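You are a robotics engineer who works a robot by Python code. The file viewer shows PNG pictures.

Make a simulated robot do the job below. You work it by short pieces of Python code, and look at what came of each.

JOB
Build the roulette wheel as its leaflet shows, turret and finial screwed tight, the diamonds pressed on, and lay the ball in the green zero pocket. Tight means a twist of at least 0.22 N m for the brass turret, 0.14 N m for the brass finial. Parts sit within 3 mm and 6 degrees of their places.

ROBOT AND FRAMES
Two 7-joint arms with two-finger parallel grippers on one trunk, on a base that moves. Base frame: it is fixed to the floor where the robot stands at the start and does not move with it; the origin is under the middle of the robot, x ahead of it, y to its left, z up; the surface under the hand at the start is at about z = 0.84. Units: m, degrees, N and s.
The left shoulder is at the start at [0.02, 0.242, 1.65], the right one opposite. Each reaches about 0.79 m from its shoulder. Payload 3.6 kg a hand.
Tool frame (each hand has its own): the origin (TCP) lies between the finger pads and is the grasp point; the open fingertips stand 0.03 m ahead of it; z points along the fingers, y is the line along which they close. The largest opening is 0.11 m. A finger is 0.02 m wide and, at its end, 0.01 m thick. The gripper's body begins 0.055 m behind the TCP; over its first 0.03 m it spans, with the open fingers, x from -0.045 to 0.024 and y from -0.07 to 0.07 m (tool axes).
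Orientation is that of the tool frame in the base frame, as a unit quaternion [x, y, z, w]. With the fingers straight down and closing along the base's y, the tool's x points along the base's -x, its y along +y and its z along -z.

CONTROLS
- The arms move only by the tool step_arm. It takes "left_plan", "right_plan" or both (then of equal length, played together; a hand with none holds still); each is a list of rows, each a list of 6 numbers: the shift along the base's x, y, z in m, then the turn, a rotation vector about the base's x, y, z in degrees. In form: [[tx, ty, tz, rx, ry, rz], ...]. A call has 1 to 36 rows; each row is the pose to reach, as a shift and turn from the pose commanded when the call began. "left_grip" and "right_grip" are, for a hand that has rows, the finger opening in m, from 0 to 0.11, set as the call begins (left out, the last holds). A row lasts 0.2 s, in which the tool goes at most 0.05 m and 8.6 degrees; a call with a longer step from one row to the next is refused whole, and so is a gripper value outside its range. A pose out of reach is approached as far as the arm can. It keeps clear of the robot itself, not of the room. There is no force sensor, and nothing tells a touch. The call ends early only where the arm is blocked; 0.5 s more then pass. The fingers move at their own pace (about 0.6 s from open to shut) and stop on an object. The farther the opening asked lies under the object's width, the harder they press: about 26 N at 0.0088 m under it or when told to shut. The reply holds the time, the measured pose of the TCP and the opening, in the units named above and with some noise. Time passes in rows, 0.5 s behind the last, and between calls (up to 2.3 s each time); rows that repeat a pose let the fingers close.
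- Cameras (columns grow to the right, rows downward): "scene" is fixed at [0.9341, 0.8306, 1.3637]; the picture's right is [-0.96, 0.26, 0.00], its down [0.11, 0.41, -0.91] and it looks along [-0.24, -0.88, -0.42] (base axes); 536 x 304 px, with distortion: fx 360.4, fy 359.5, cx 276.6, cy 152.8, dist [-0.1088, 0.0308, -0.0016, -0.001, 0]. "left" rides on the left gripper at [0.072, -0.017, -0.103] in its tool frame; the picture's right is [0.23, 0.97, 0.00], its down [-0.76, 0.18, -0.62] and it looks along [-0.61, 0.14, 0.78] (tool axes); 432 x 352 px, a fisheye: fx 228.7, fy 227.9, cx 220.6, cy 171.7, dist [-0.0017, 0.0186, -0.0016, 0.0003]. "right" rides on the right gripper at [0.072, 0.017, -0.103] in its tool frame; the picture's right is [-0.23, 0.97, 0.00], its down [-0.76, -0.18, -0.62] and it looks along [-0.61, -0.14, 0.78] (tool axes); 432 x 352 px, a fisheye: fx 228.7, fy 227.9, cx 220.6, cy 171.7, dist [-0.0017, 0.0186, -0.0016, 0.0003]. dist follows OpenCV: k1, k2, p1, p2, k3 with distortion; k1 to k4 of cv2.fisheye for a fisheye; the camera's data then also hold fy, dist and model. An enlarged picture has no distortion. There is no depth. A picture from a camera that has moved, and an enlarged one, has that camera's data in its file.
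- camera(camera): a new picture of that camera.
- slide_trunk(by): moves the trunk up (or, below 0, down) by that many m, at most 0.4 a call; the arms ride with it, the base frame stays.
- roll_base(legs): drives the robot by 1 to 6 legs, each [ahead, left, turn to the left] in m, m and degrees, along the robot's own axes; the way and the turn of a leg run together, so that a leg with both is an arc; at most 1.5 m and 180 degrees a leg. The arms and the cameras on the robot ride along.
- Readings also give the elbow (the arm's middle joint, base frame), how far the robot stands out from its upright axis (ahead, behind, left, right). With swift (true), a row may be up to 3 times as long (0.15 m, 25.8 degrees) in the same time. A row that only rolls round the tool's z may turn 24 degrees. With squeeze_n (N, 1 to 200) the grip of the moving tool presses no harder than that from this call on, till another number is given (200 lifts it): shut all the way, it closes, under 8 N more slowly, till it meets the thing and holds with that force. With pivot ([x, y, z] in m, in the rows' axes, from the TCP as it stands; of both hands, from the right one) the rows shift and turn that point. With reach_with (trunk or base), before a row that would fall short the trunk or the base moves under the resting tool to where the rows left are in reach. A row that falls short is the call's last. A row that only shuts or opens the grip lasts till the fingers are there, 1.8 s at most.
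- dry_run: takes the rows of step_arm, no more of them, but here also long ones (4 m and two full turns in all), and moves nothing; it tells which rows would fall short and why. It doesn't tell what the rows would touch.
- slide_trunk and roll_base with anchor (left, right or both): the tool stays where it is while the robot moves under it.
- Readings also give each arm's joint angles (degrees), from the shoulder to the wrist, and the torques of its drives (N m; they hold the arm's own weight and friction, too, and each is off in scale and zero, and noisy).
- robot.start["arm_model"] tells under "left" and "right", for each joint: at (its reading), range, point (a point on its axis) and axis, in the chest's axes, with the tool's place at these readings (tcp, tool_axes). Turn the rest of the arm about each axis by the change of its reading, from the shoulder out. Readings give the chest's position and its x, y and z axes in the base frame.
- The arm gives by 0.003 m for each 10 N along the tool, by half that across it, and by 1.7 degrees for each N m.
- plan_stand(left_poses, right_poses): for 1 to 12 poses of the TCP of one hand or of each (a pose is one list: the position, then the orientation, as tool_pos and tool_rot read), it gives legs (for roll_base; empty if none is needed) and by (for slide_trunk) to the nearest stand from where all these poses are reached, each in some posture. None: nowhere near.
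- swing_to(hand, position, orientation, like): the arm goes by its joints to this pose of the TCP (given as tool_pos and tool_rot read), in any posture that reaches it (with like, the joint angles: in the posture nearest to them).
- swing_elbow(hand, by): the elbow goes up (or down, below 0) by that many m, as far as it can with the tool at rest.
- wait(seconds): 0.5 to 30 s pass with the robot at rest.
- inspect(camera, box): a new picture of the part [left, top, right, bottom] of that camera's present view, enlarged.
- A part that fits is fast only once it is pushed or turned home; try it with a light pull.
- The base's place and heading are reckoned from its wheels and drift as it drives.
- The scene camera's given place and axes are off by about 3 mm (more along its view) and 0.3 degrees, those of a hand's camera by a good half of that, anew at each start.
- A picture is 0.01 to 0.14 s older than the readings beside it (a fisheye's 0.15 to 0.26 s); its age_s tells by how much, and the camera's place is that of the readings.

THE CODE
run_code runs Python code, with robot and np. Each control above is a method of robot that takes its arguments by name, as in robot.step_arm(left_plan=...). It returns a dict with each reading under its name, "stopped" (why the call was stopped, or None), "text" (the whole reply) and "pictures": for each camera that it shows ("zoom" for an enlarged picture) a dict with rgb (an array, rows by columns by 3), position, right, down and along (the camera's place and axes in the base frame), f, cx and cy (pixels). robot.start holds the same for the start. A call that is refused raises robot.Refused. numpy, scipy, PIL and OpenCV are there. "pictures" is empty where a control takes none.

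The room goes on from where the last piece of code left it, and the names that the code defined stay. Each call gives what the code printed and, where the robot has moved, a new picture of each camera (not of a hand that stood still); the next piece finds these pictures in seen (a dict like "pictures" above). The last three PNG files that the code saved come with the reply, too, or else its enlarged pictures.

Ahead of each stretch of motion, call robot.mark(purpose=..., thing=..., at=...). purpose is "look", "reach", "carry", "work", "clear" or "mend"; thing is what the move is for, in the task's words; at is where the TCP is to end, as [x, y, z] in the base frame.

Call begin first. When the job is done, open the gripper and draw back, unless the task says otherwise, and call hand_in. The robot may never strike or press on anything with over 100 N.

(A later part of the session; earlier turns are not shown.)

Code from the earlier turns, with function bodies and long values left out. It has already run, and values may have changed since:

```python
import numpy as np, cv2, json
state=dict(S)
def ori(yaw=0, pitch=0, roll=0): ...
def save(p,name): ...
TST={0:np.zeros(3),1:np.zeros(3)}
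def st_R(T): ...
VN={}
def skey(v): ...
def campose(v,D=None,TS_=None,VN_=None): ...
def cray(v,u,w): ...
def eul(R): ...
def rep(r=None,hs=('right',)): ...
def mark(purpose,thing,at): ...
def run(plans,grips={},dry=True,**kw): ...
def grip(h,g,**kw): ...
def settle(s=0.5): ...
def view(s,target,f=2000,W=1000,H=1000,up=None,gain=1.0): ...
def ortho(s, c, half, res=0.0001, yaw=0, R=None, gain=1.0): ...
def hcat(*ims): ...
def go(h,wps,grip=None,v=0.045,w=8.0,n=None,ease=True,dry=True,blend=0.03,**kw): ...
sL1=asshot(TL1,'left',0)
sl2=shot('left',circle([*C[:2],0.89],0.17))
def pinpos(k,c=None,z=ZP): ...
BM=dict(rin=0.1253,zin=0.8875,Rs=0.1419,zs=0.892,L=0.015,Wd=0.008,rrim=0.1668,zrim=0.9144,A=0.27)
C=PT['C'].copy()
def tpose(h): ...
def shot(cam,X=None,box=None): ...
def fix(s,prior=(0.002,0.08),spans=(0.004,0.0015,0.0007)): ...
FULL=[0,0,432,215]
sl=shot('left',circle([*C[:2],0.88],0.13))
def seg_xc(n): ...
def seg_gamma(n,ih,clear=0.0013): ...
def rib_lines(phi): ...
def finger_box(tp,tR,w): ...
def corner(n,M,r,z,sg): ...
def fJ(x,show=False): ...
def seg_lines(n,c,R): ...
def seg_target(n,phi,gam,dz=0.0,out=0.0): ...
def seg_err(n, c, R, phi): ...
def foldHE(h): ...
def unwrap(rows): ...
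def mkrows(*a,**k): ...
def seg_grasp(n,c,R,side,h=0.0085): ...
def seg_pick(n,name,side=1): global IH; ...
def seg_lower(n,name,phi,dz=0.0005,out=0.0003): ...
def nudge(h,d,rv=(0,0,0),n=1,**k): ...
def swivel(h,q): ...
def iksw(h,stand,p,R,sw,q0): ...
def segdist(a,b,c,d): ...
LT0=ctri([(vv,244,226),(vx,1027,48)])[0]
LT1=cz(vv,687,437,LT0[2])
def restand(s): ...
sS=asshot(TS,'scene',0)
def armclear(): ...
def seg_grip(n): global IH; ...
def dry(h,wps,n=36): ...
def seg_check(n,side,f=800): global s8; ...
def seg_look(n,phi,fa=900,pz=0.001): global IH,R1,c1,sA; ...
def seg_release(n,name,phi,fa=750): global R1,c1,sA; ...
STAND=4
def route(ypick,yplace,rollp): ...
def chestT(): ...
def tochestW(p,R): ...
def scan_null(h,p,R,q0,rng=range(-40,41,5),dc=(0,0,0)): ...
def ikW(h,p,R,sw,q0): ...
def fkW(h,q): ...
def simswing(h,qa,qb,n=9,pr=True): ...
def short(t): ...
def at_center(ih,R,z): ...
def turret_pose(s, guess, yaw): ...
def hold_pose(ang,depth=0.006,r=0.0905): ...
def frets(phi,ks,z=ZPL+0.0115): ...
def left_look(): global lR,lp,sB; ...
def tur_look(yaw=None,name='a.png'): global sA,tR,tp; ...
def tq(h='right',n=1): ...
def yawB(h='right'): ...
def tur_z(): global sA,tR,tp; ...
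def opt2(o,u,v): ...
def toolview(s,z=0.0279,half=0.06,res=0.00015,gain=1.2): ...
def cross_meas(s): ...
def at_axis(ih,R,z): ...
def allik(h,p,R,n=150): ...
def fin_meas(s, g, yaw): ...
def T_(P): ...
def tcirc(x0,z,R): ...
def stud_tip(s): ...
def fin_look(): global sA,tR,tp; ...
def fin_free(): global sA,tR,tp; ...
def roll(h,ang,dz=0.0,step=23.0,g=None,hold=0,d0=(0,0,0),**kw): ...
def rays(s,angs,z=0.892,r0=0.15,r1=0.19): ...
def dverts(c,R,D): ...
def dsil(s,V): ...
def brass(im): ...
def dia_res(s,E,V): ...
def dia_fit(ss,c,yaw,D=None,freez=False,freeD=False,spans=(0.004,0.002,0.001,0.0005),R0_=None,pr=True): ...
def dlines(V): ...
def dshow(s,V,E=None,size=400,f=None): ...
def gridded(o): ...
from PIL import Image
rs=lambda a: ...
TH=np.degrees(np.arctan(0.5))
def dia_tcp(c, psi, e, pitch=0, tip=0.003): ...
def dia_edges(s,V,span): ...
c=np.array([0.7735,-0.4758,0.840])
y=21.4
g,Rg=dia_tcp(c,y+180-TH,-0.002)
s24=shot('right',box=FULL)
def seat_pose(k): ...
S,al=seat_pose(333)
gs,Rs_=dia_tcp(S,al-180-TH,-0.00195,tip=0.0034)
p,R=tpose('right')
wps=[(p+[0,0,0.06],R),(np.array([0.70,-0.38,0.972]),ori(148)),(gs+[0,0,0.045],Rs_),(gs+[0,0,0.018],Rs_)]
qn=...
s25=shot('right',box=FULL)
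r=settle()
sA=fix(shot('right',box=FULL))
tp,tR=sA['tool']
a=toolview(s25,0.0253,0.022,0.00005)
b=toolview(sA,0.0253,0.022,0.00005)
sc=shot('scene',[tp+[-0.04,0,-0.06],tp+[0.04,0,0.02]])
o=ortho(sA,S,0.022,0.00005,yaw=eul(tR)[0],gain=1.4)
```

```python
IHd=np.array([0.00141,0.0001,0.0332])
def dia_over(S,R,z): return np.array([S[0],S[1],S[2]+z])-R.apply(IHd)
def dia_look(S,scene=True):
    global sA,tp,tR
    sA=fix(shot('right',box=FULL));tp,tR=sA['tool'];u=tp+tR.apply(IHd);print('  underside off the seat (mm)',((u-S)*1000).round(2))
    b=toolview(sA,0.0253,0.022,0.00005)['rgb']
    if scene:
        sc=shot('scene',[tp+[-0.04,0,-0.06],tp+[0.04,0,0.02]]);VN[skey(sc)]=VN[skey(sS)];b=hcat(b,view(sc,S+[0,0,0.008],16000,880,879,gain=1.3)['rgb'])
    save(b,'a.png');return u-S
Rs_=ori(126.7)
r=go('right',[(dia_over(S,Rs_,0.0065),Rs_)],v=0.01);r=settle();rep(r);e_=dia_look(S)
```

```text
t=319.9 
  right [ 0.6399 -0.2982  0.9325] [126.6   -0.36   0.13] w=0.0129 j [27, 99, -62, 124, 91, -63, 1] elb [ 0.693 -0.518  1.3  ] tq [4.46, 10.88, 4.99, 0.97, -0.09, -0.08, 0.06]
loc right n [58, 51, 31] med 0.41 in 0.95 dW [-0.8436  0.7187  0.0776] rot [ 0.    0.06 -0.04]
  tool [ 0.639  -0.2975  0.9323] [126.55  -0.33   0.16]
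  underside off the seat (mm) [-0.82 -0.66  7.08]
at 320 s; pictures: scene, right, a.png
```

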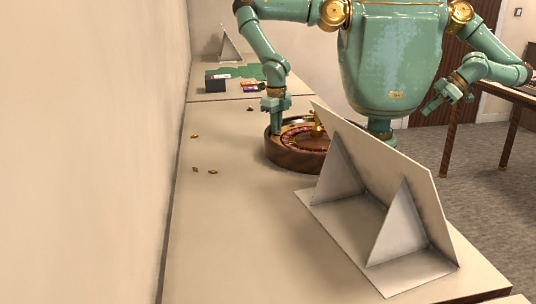

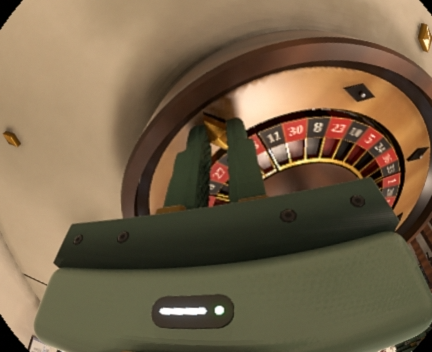

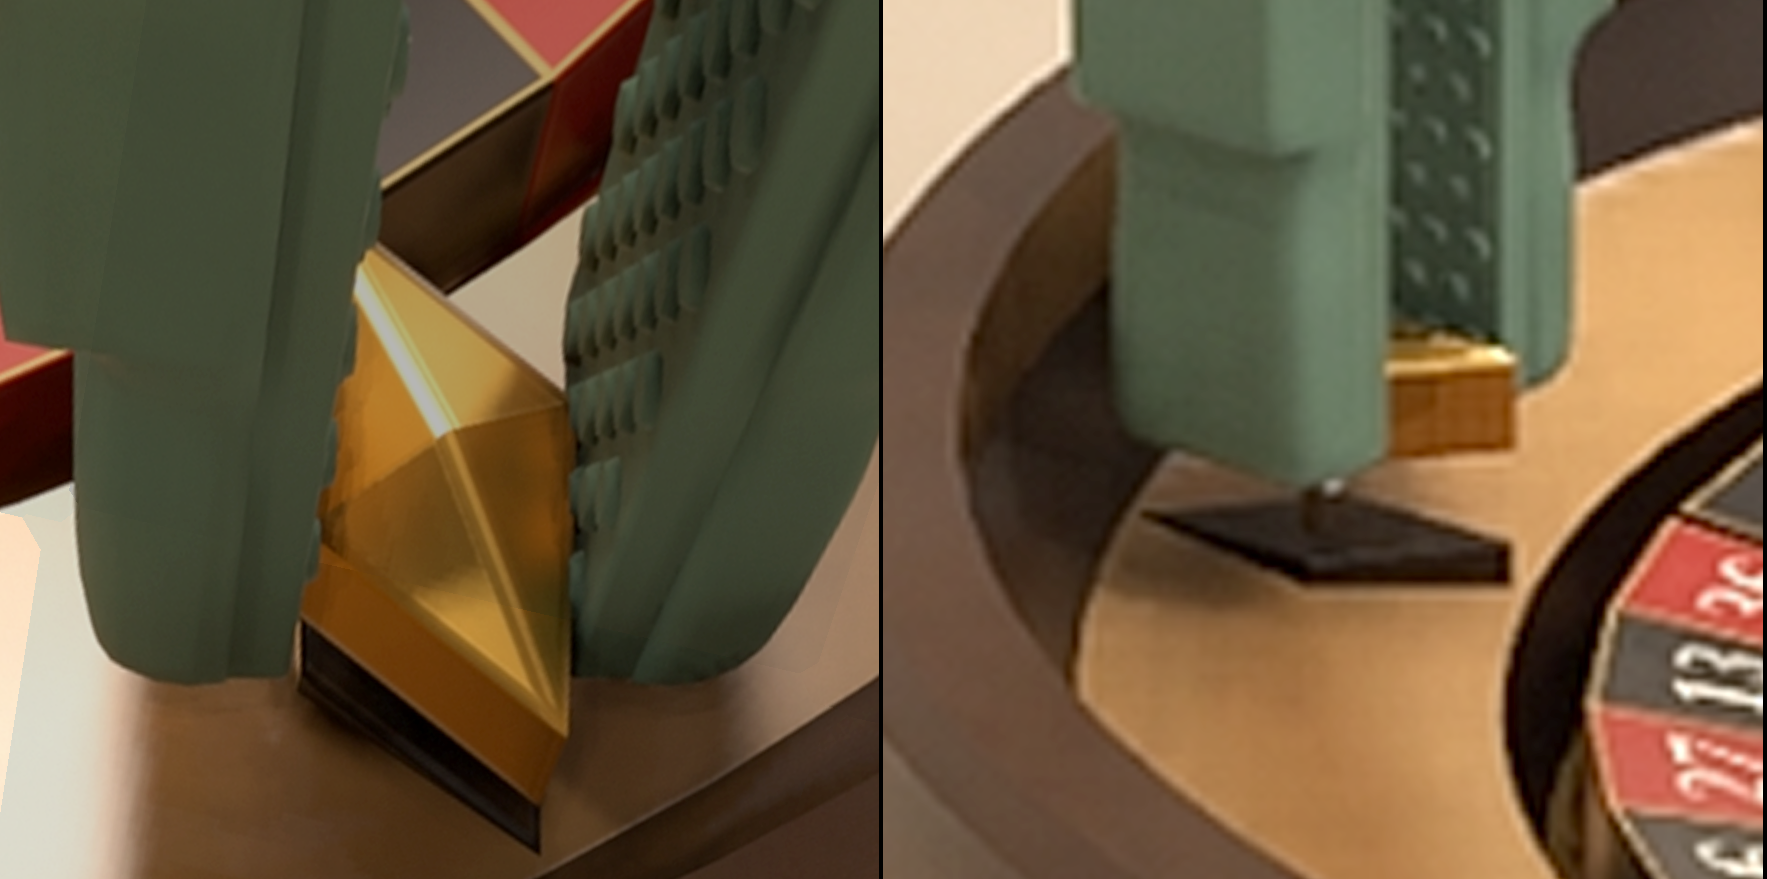

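```python
def shift_rows(ds,rv=(0,0,0)):
    M=st_R(TST[STAND]).T;rB=M@np.array(rv,float)
    return [[float(x) for x in (*(M@np.array(d,float)),*rB)] for d in ds]
def rv_to(R): return (R*tR.inv()).as_rotvec(degrees=True)
mark('work','diamond',dia_over(S,Rs_,0))
rv=rv_to(Rs_);d=dia_over(S,Rs_,0)-tp;print(rv,d)
r=run({'right':shift_rows([[d[0],d[1],-0.0007],[d[0],d[1],-0.003],[d[0],d[1],d[2]+0.0005]],rv)},dry=False);r=settle();rep(r);e_=dia_look(S)
```

```text
[0.3592 0.0702 0.1465] [ 0.0009  0.0005 -0.0071]
t=321.4 
  right [ 0.6389 -0.2957  0.9264] [126.49   0.01  -0.22] w=0.0129 j [27, 98, -62, 123, 89, -62, 2] elb [ 0.694 -0.52   1.296] tq [5.02, 10.5, 5.41, 0.88, -0.21, -0.01, 0.08]
loc right n [58, 41, 36] med 0.46 in 0.95 dW [-0.1887 -0.0837 -0.6204] rot [-0.03  0.06 -0.01]
  tool [ 0.6395 -0.2966  0.9256] [126.52  -0.02  -0.21]
  underside off the seat (mm) [-0.28  0.56  0.37]
at 321 s; pictures: scene, right, a.png
```

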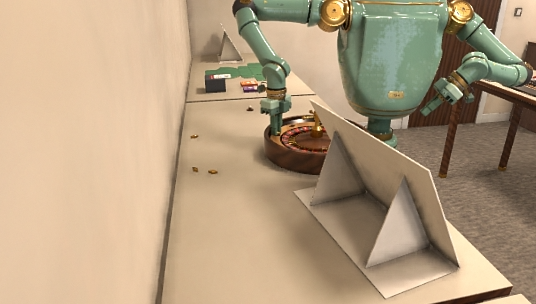

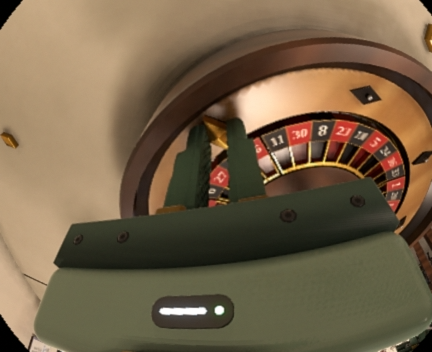

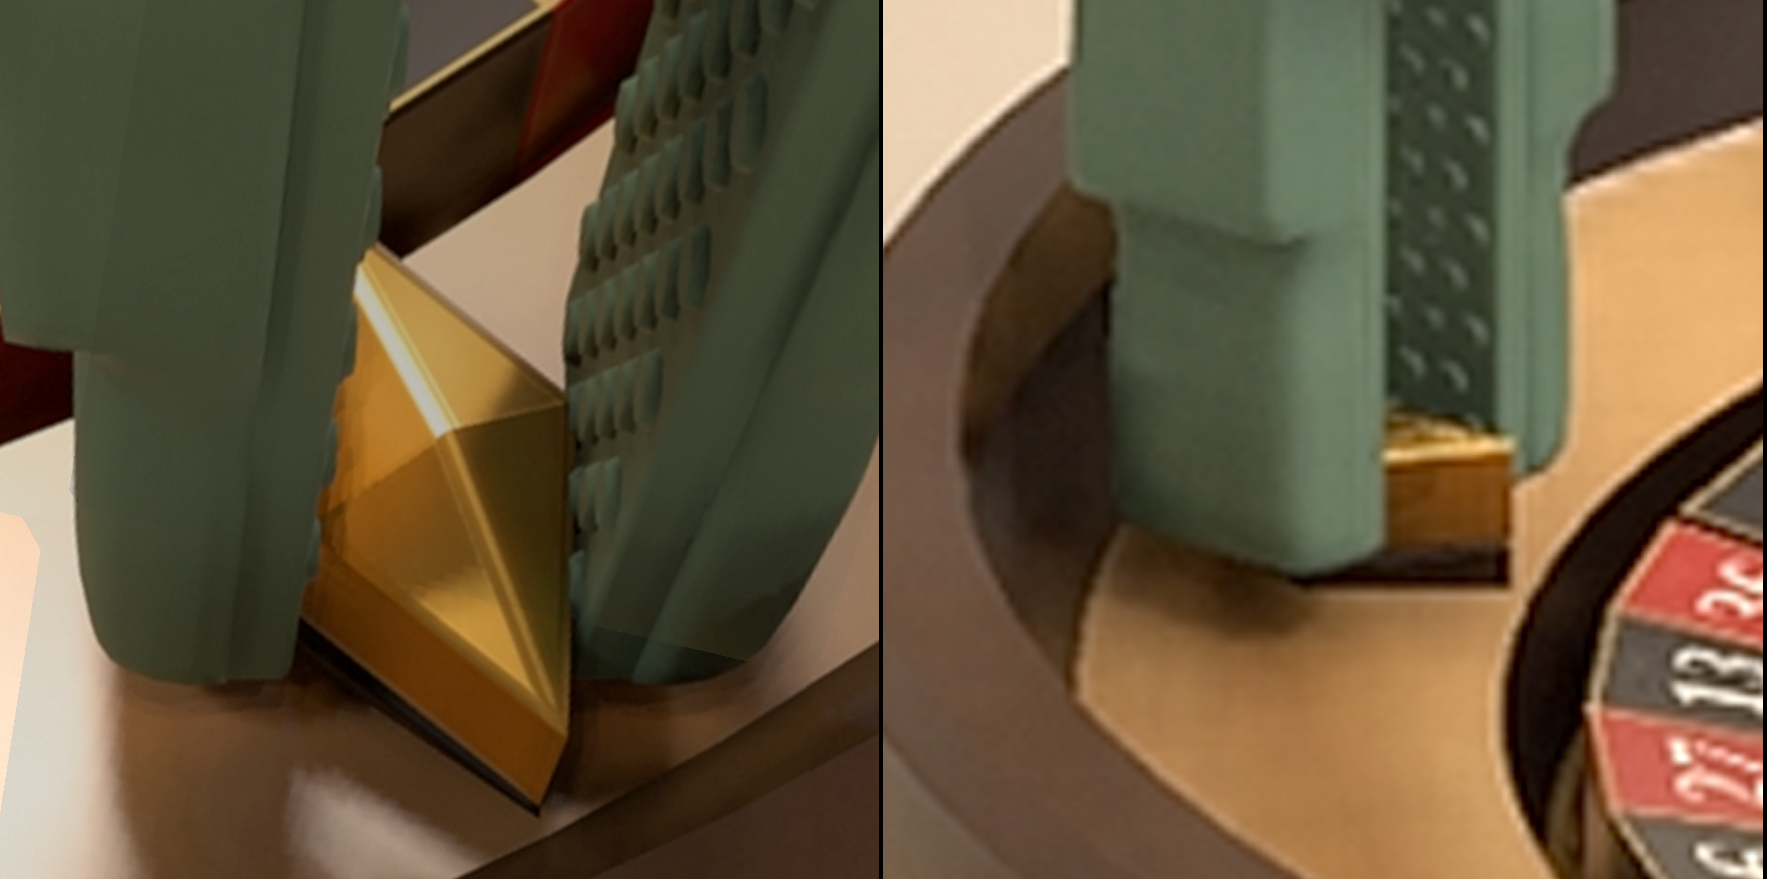

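```python
tq0=np.array(state['right_joint torques'])
r=run({'right':shift_rows([[0.0001,-0.0002,-0.002],[0.0001,-0.0002,-0.005],[0.0001,-0.0002,-0.005]])},dry=False);r=settle();rep(r);print(np.array(state['right_joint torques'])-tq0);e_=dia_look(S)
```

```text
t=322.5 
  right [ 0.64   -0.2981  0.9251] [126.52  -0.04  -0.37] w=0.0129 j [27, 98, -62, 123, 89, -62, 2] elb [ 0.694 -0.52   1.296] tq [2.68, 8.03, 3.35, 0.17, -0.16, 0.04, 0.07]
[-2.34 -2.47 -2.06 -0.71  0.05  0.05 -0.01]
loc right n [57, 40, 37] med 0.41 in 0.96 dW [-0.6574  0.9015 -0.7636] rot [-0.06  0.06 -0.05]
  tool [ 0.6395 -0.2971  0.925 ] [126.48  -0.06  -0.35]
  underside off the seat (mm) [-0.14  0.08 -0.28]
at 323 s; pictures: scene, a.png
```

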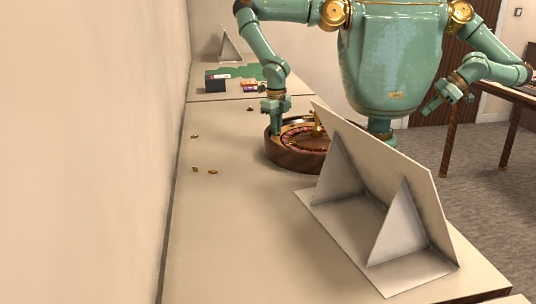

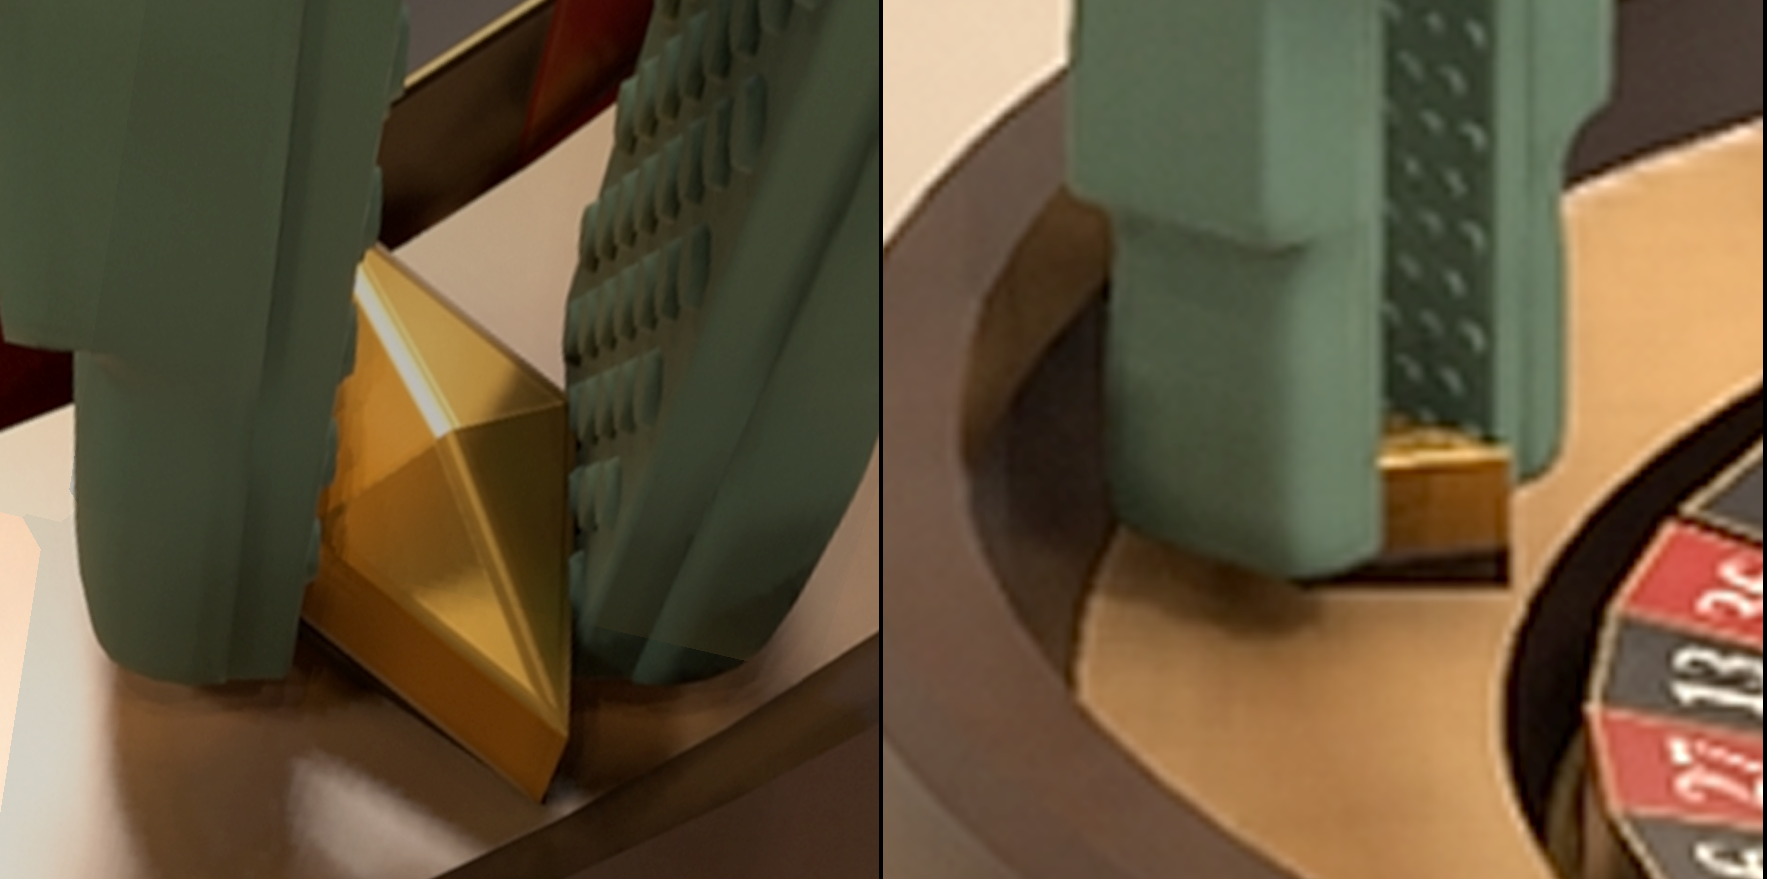

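```python
r=run({'right':shift_rows([[0,0,0.0035],[0,0,0.006]])},dry=False);r=settle();rep(r);print(np.array(state['right_joint torques'])-tq0);e_=dia_look(S)
```

```text
t=323.8 
  right [ 0.6397 -0.2967  0.9262] [126.52   0.08  -0.21] w=0.0129 j [27, 98, -62, 123, 89, -62, 2] elb [ 0.695 -0.519  1.3  ] tq [4.58, 10.34, 4.94, 1.01, -0.13, -0.08, 0.07]
[-0.44 -0.16 -0.47  0.13  0.08 -0.07 -0.01]
loc right n [57, 42, 35] med 0.43 in 0.96 dW [-0.6517  0.8454 -0.298 ] rot [-0.11  0.   -0.04]
  tool [ 0.6398 -0.2968  0.9266] [126.54  -0.    -0.22]
  underside off the seat (mm) [0.06 0.35 1.32]
at 324 s; pictures: scene, a.png
```

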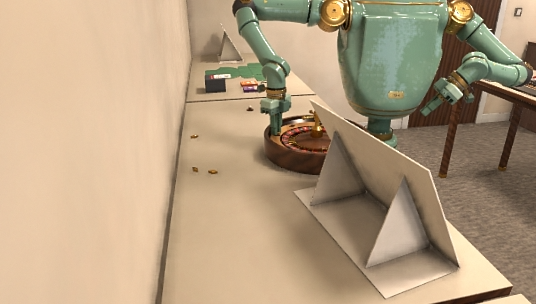

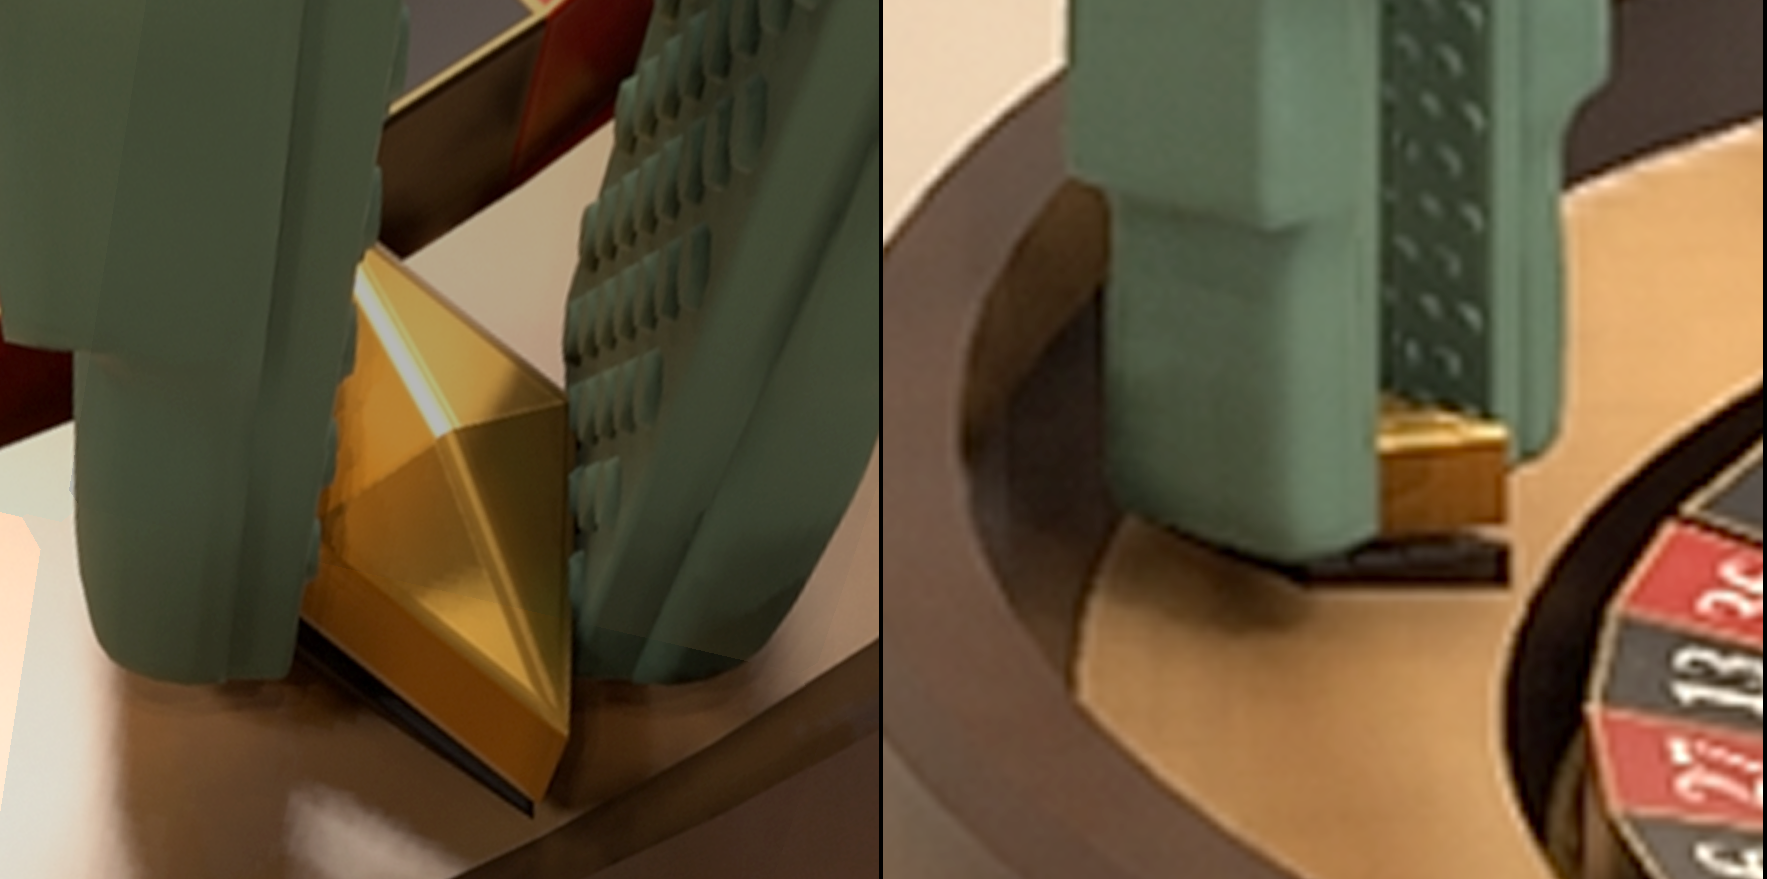

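```python
r=run({'right':shift_rows([[0,-0.0001,-0.003],[0,-0.0001,-0.006],[0,-0.0001,-0.0085],[0,-0.0001,-0.0085]])},dry=False);r=settle();rep(r);print(np.array(state['right_joint torques'])-tq0);e_=dia_look(S)
```

```text
t=325.2 
  right [ 0.6396 -0.2962  0.9236] [126.46  -0.17  -0.48] w=0.0129 j [27, 98, -62, 123, 88, -62, 2] elb [ 0.695 -0.517  1.297] tq [1.03, 7.6, 1.68, 0.28, -0.05, 0.07, 0.06]
[-3.99 -2.9  -3.73 -0.6   0.16  0.08 -0.02]
loc right n [58, 39, 37] med 0.41 in 0.95 dW [-0.6577  0.0448  0.5084] rot [-0.02  0.03  0.04]
  tool [ 0.6395 -0.2968  0.9246] [126.53  -0.07  -0.5 ]
  underside off the seat (mm) [-0.12  0.4  -0.67]
at 325 s; pictures: scene, a.png
```

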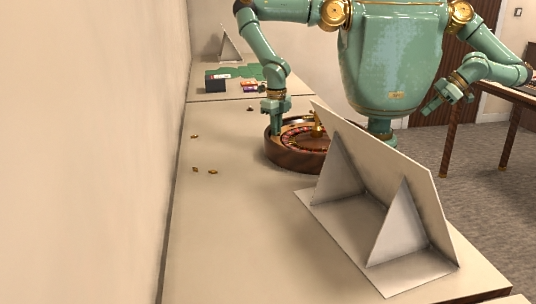

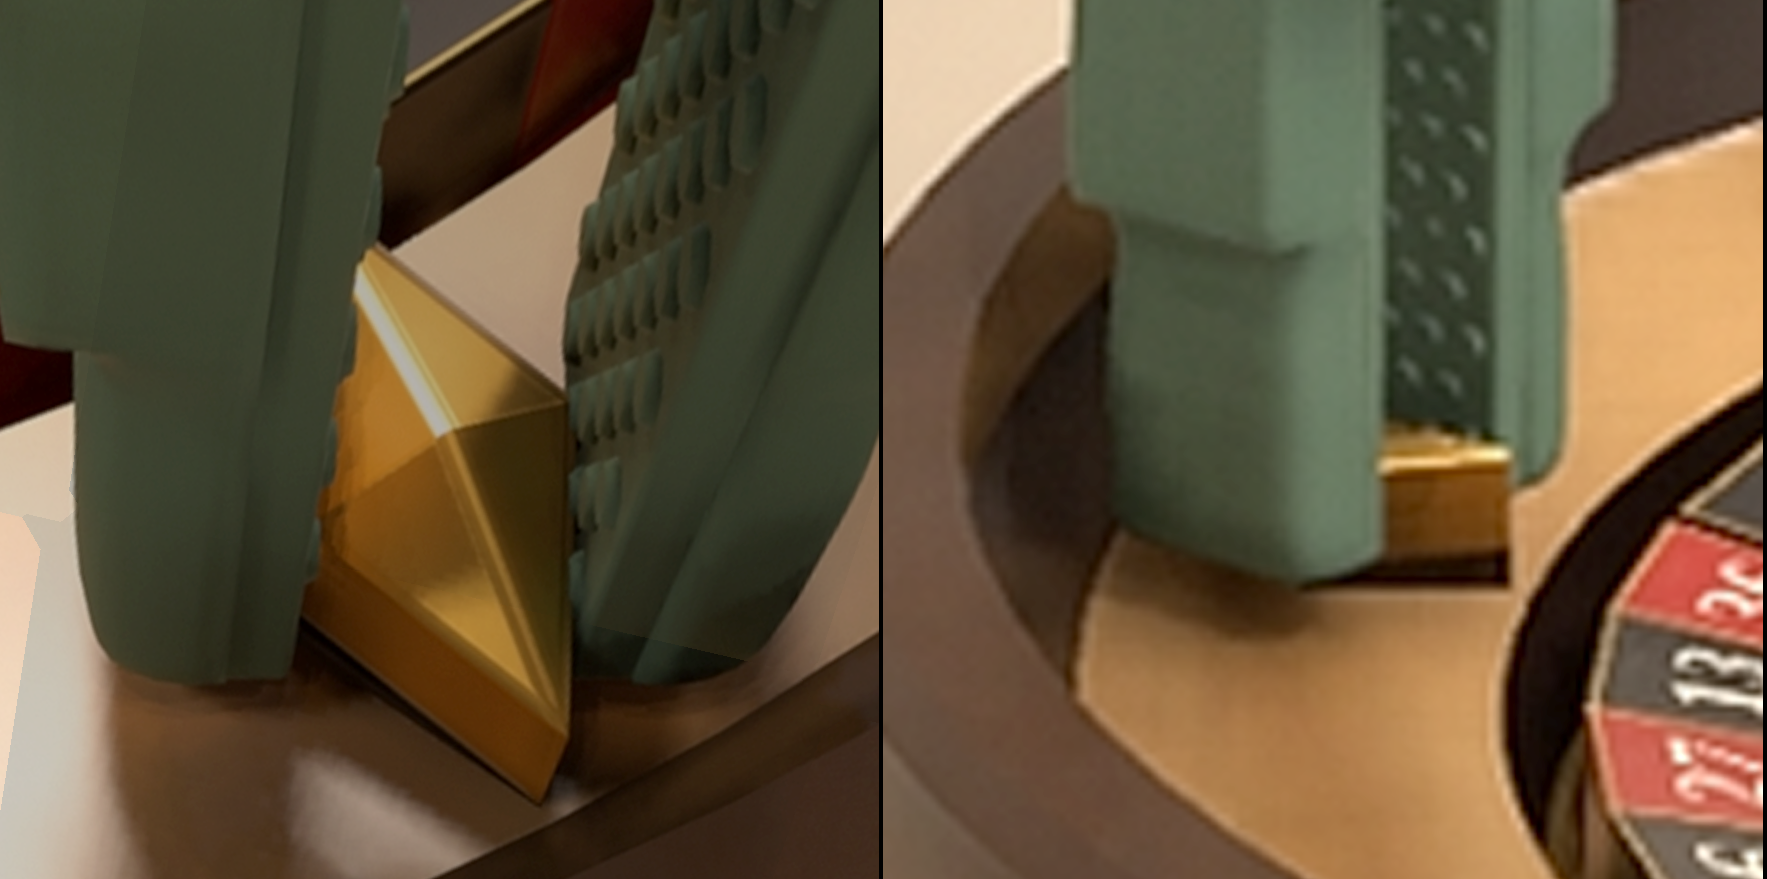

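```python
r=run({'right':shift_rows([[0,0,0.004],[0,0,0.0077]])},dry=False);r=settle();rep(r);print(np.array(state['right_joint torques'])-tq0);e_=dia_look(S)
```

```text
t=326.5 
  right [ 0.6397 -0.2967  0.9276] [126.53  -0.05  -0.19] w=0.0129 j [27, 98, -62, 123, 89, -62, 2] elb [ 0.696 -0.52   1.297] tq [4.98, 10.72, 5.3, 0.53, -0.21, -0.05, 0.08]
[-0.04  0.22 -0.11 -0.35  0.   -0.04  0.  ]
loc right n [57, 41, 35] med 0.41 in 0.95 dW [-0.6455  0.0784 -0.7622] rot [-0.01  0.06  0.04]
  tool [ 0.6397 -0.2967  0.9264] [126.53  -0.03  -0.18]
  underside off the seat (mm) [-0.09  0.47  1.11]
at 327 s; pictures: scene, a.png
```

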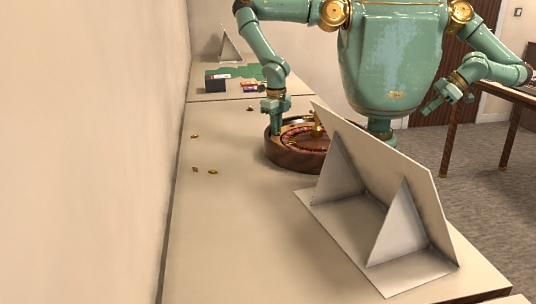

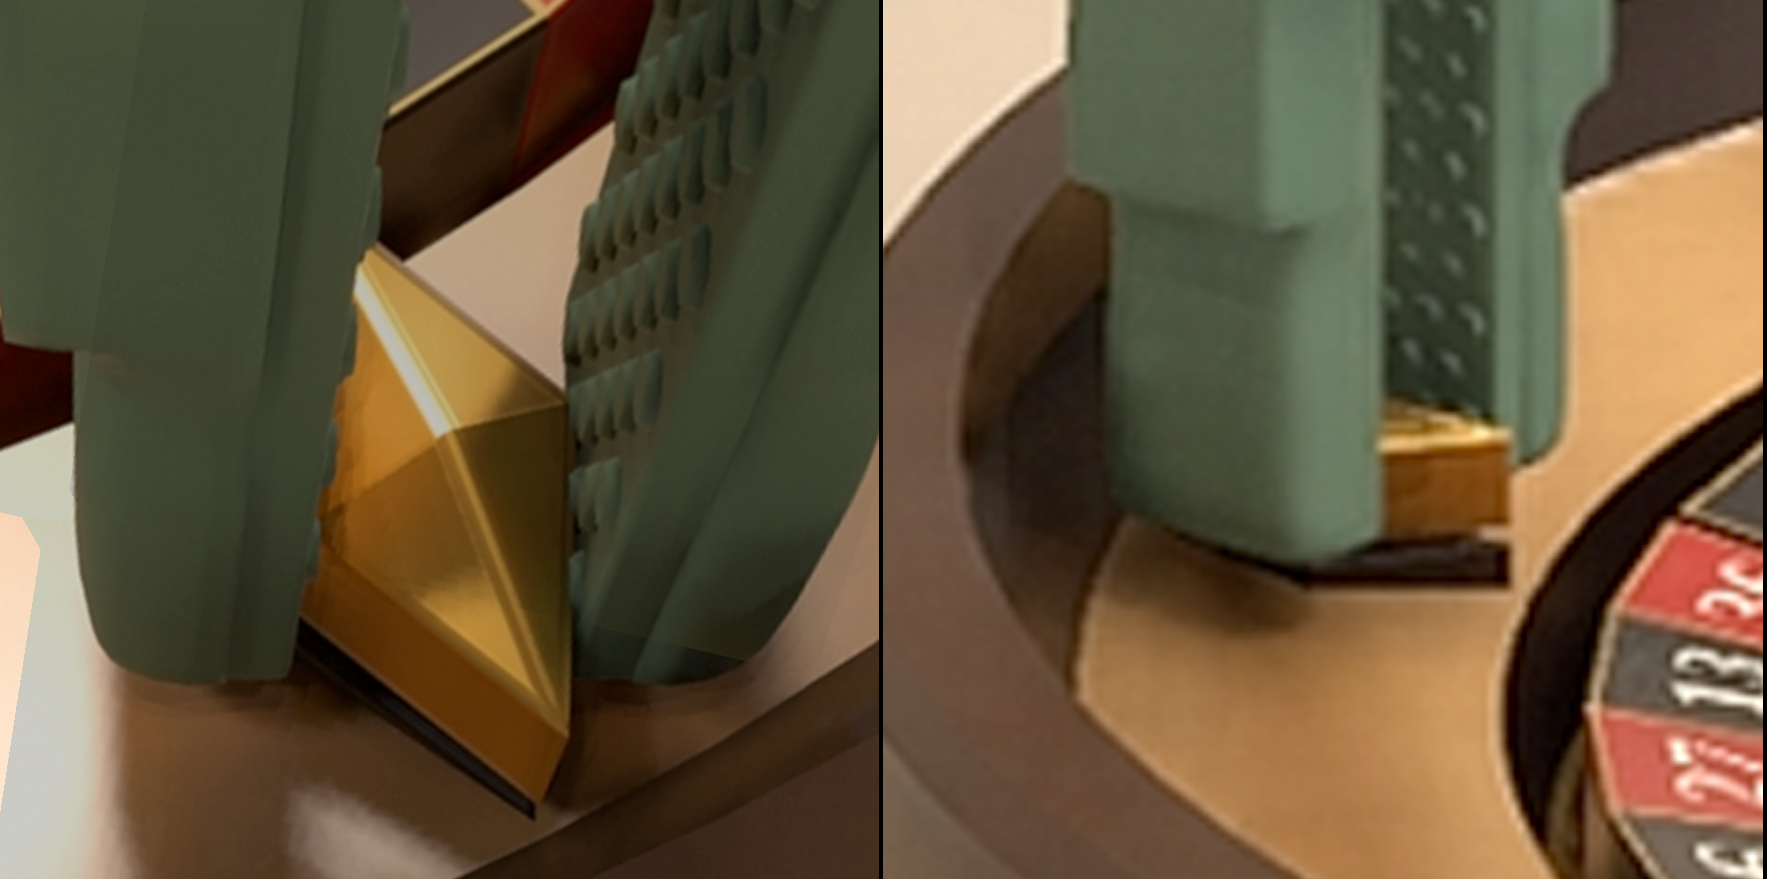

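```python
r=run({'right':shift_rows([[0,-0.0001,-0.003],[0,-0.0001,-0.007],[0,-0.0001,-0.010],[0,-0.0001,-0.010]])},dry=False);r=settle();rep(r);print(np.array(state['right_joint torques'])-tq0);e1=dia_look(S)
ia=np.array(Image.open('a.png'))
r=run({'right':shift_rows([[0,0,0.004],[0,0,0.008]])},dry=False)
r=run({'right':shift_rows([[0,0,0]]*3+[[0,0,0.0015],[0,0,0.003]])},{'right':0.0},dry=False,squeeze_n=2);r=settle();rep(r);print(np.array(state['right_joint torques'])-tq0);e_=dia_look(S)
save(ia,'b.png')
```

```text
t=328.0 
  right [ 0.6396 -0.2969  0.9227] [126.58  -0.02  -0.57] w=0.0129 j [26, 98, -62, 123, 88, -62, 2] elb [ 0.691 -0.515  1.294] tq [0.27, 6.87, 0.96, 0.0, -0.13, 0.11, 0.06]
[-4.75 -3.63 -4.45 -0.88  0.08  0.12 -0.02]
loc right n [58, 41, 37] med 0.43 in 0.93 dW [-0.9692  0.2232  1.0228] rot [-0.04  0.01 -0.02]
  tool [ 0.6394 -0.2968  0.9244] [126.53  -0.07  -0.59]
  underside off the seat (mm) [-0.15  0.5  -0.83]
t=330.5 
  right [ 0.6396 -0.2962  0.9286] [126.45  -0.15  -0.23] w=0.0131 j [27, 98, -62, 123, 90, -62, 1] elb [ 0.692 -0.516  1.3  ] tq [5.14, 10.75, 5.39, 0.7, -0.27, -0.01, 0.09]
[ 0.12  0.25 -0.02 -0.18 -0.06  0.    0.01]
loc right n [60, 45, 35] med 0.42 in 0.92 dW [-0.5153 -0.0271 -0.3242] rot [-0.05  0.14  0.08]
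  tool [ 0.6397 -0.2965  0.9273] [126.54  -0.08  -0.12]
  underside off the seat (mm) [-0.13  0.58  2.07]
at 331 s; pictures: scene, a.png, b.png
```

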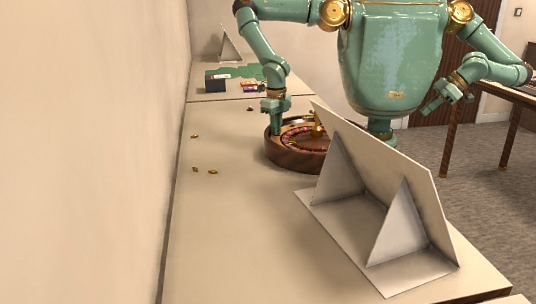

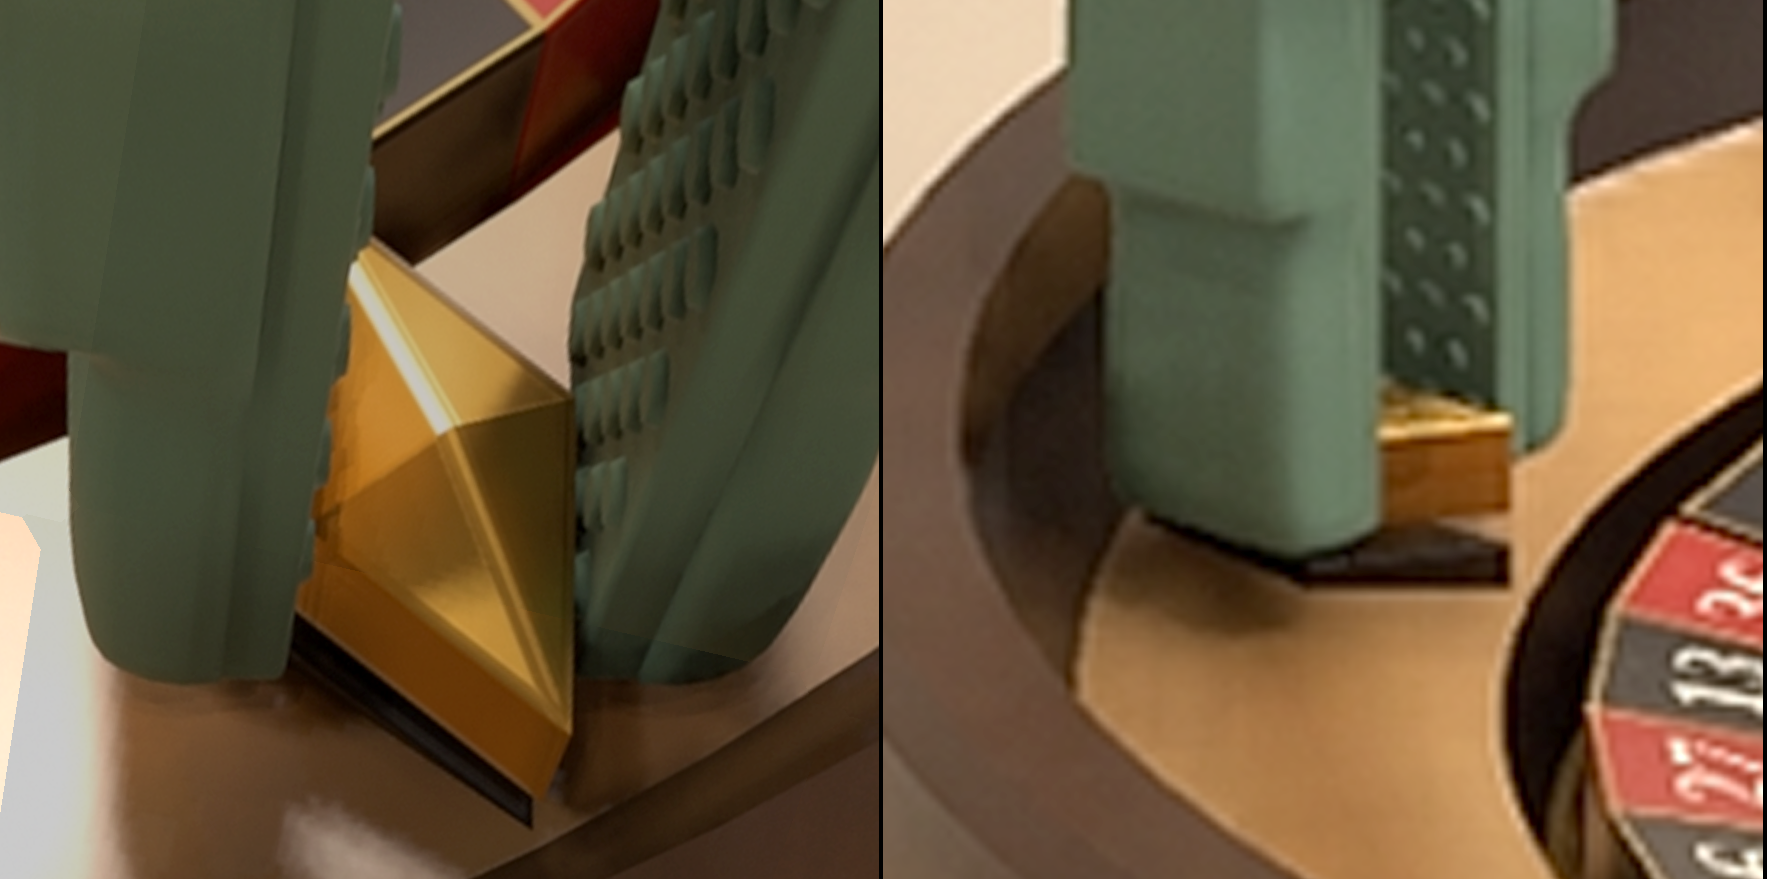

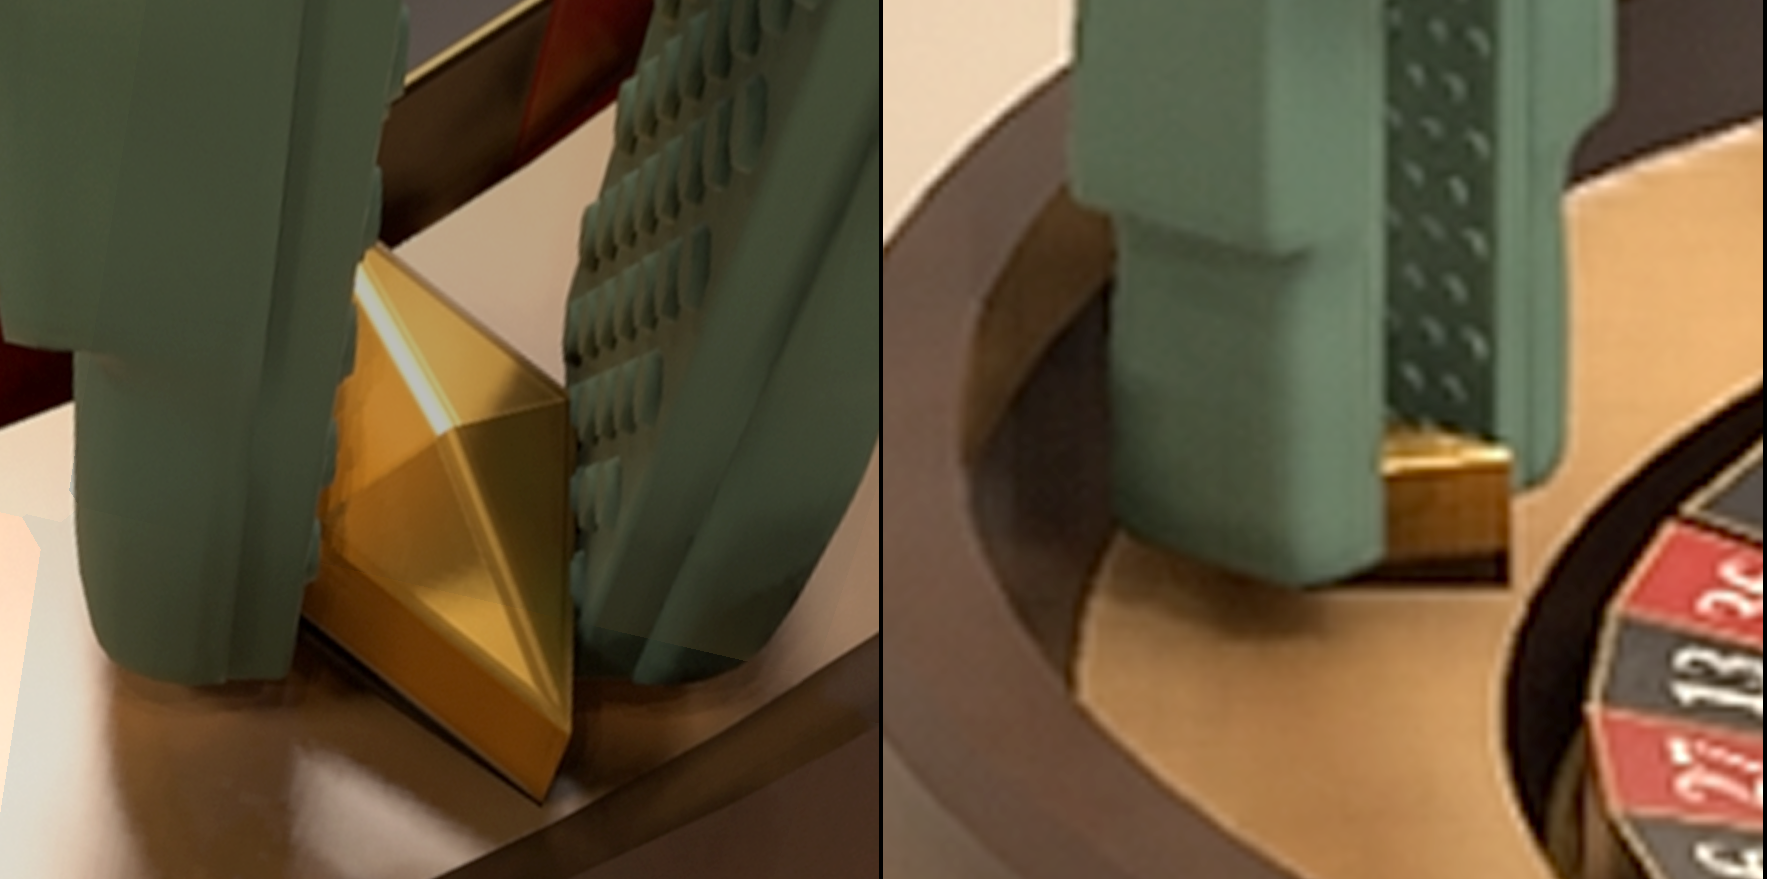

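```python
sL=shot('left',box=FULL)
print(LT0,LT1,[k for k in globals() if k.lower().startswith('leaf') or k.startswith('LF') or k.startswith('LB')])
mid_=(LT0+LT1)/2+np.array([-0.07,-0.01,-0.13])
ims=[]
for s in (sL,sL1,sl2,sl):
    ims.append(view(s,mid_,900*np.linalg.norm(campose(s)[0]-mid_)/0.5,900,700,up=np.array([0,0,1.]),gain=1.1)['rgb'])
save(np.vstack([hcat(*ims[:2]),hcat(*ims[2:])]),'a.png')
```

```text
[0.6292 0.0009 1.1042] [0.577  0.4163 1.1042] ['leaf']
at 331 s; pictures: a.png
```

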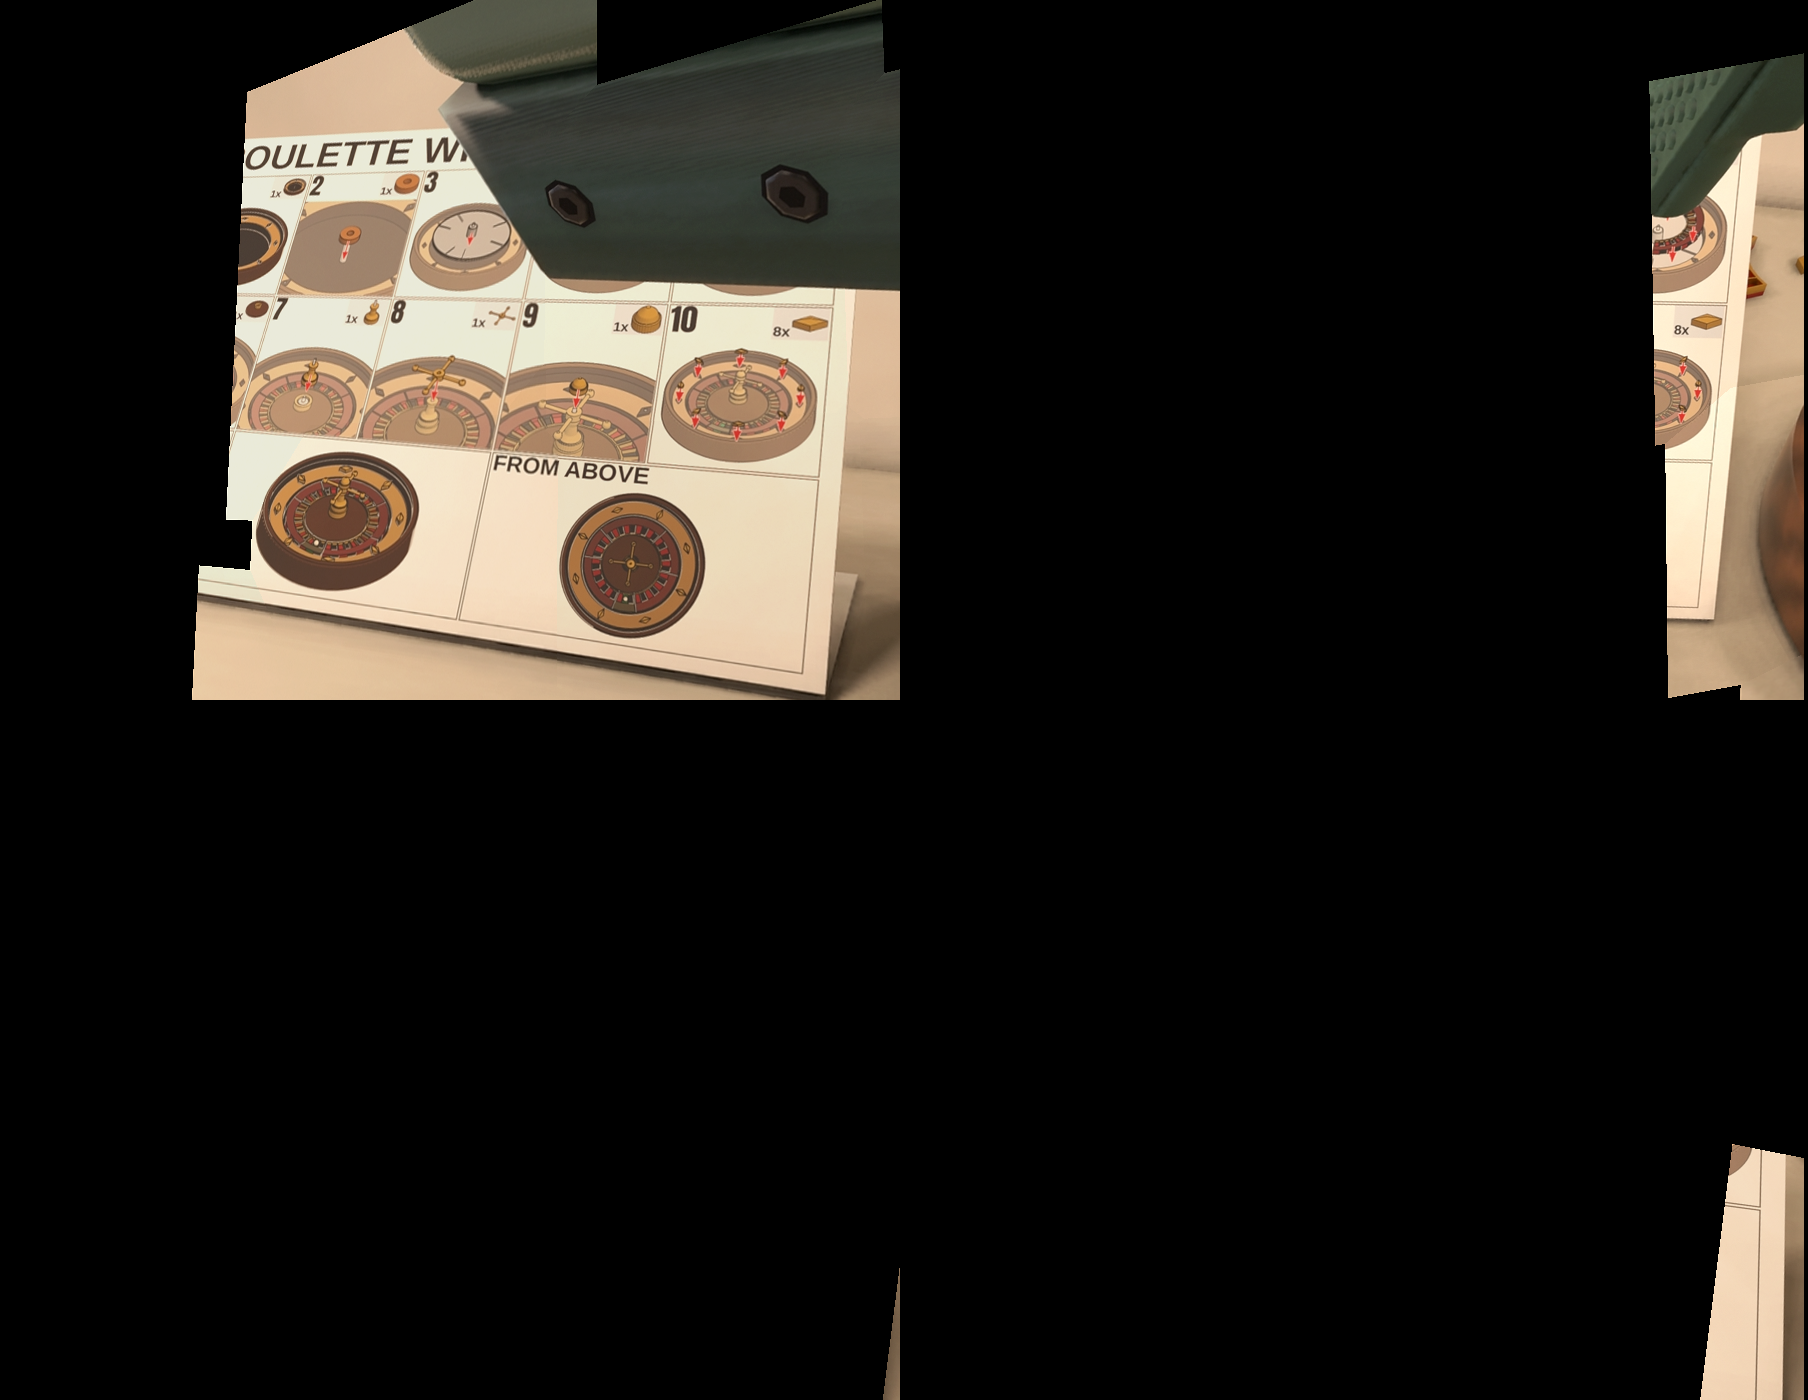

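```python
v=view(sL,mid_,900*np.linalg.norm(campose(sL)[0]-mid_)/0.5,900,700,up=np.array([0,0,1.]))
def tgt_px(v,u,w,dist=0.5):
    o,d=cray(v,u,w);return o+d*dist
a=view(sL,tgt_px(v,742,390),4800,900,900,up=np.array([0,0,1.]))['rgb'];b=view(sL,tgt_px(v,632,565),4800,900,900,up=np.array([0,0,1.]))['rgb']
save(hcat(a,b),'a.png')
```

```text
at 331 s; pictures: a.png
```

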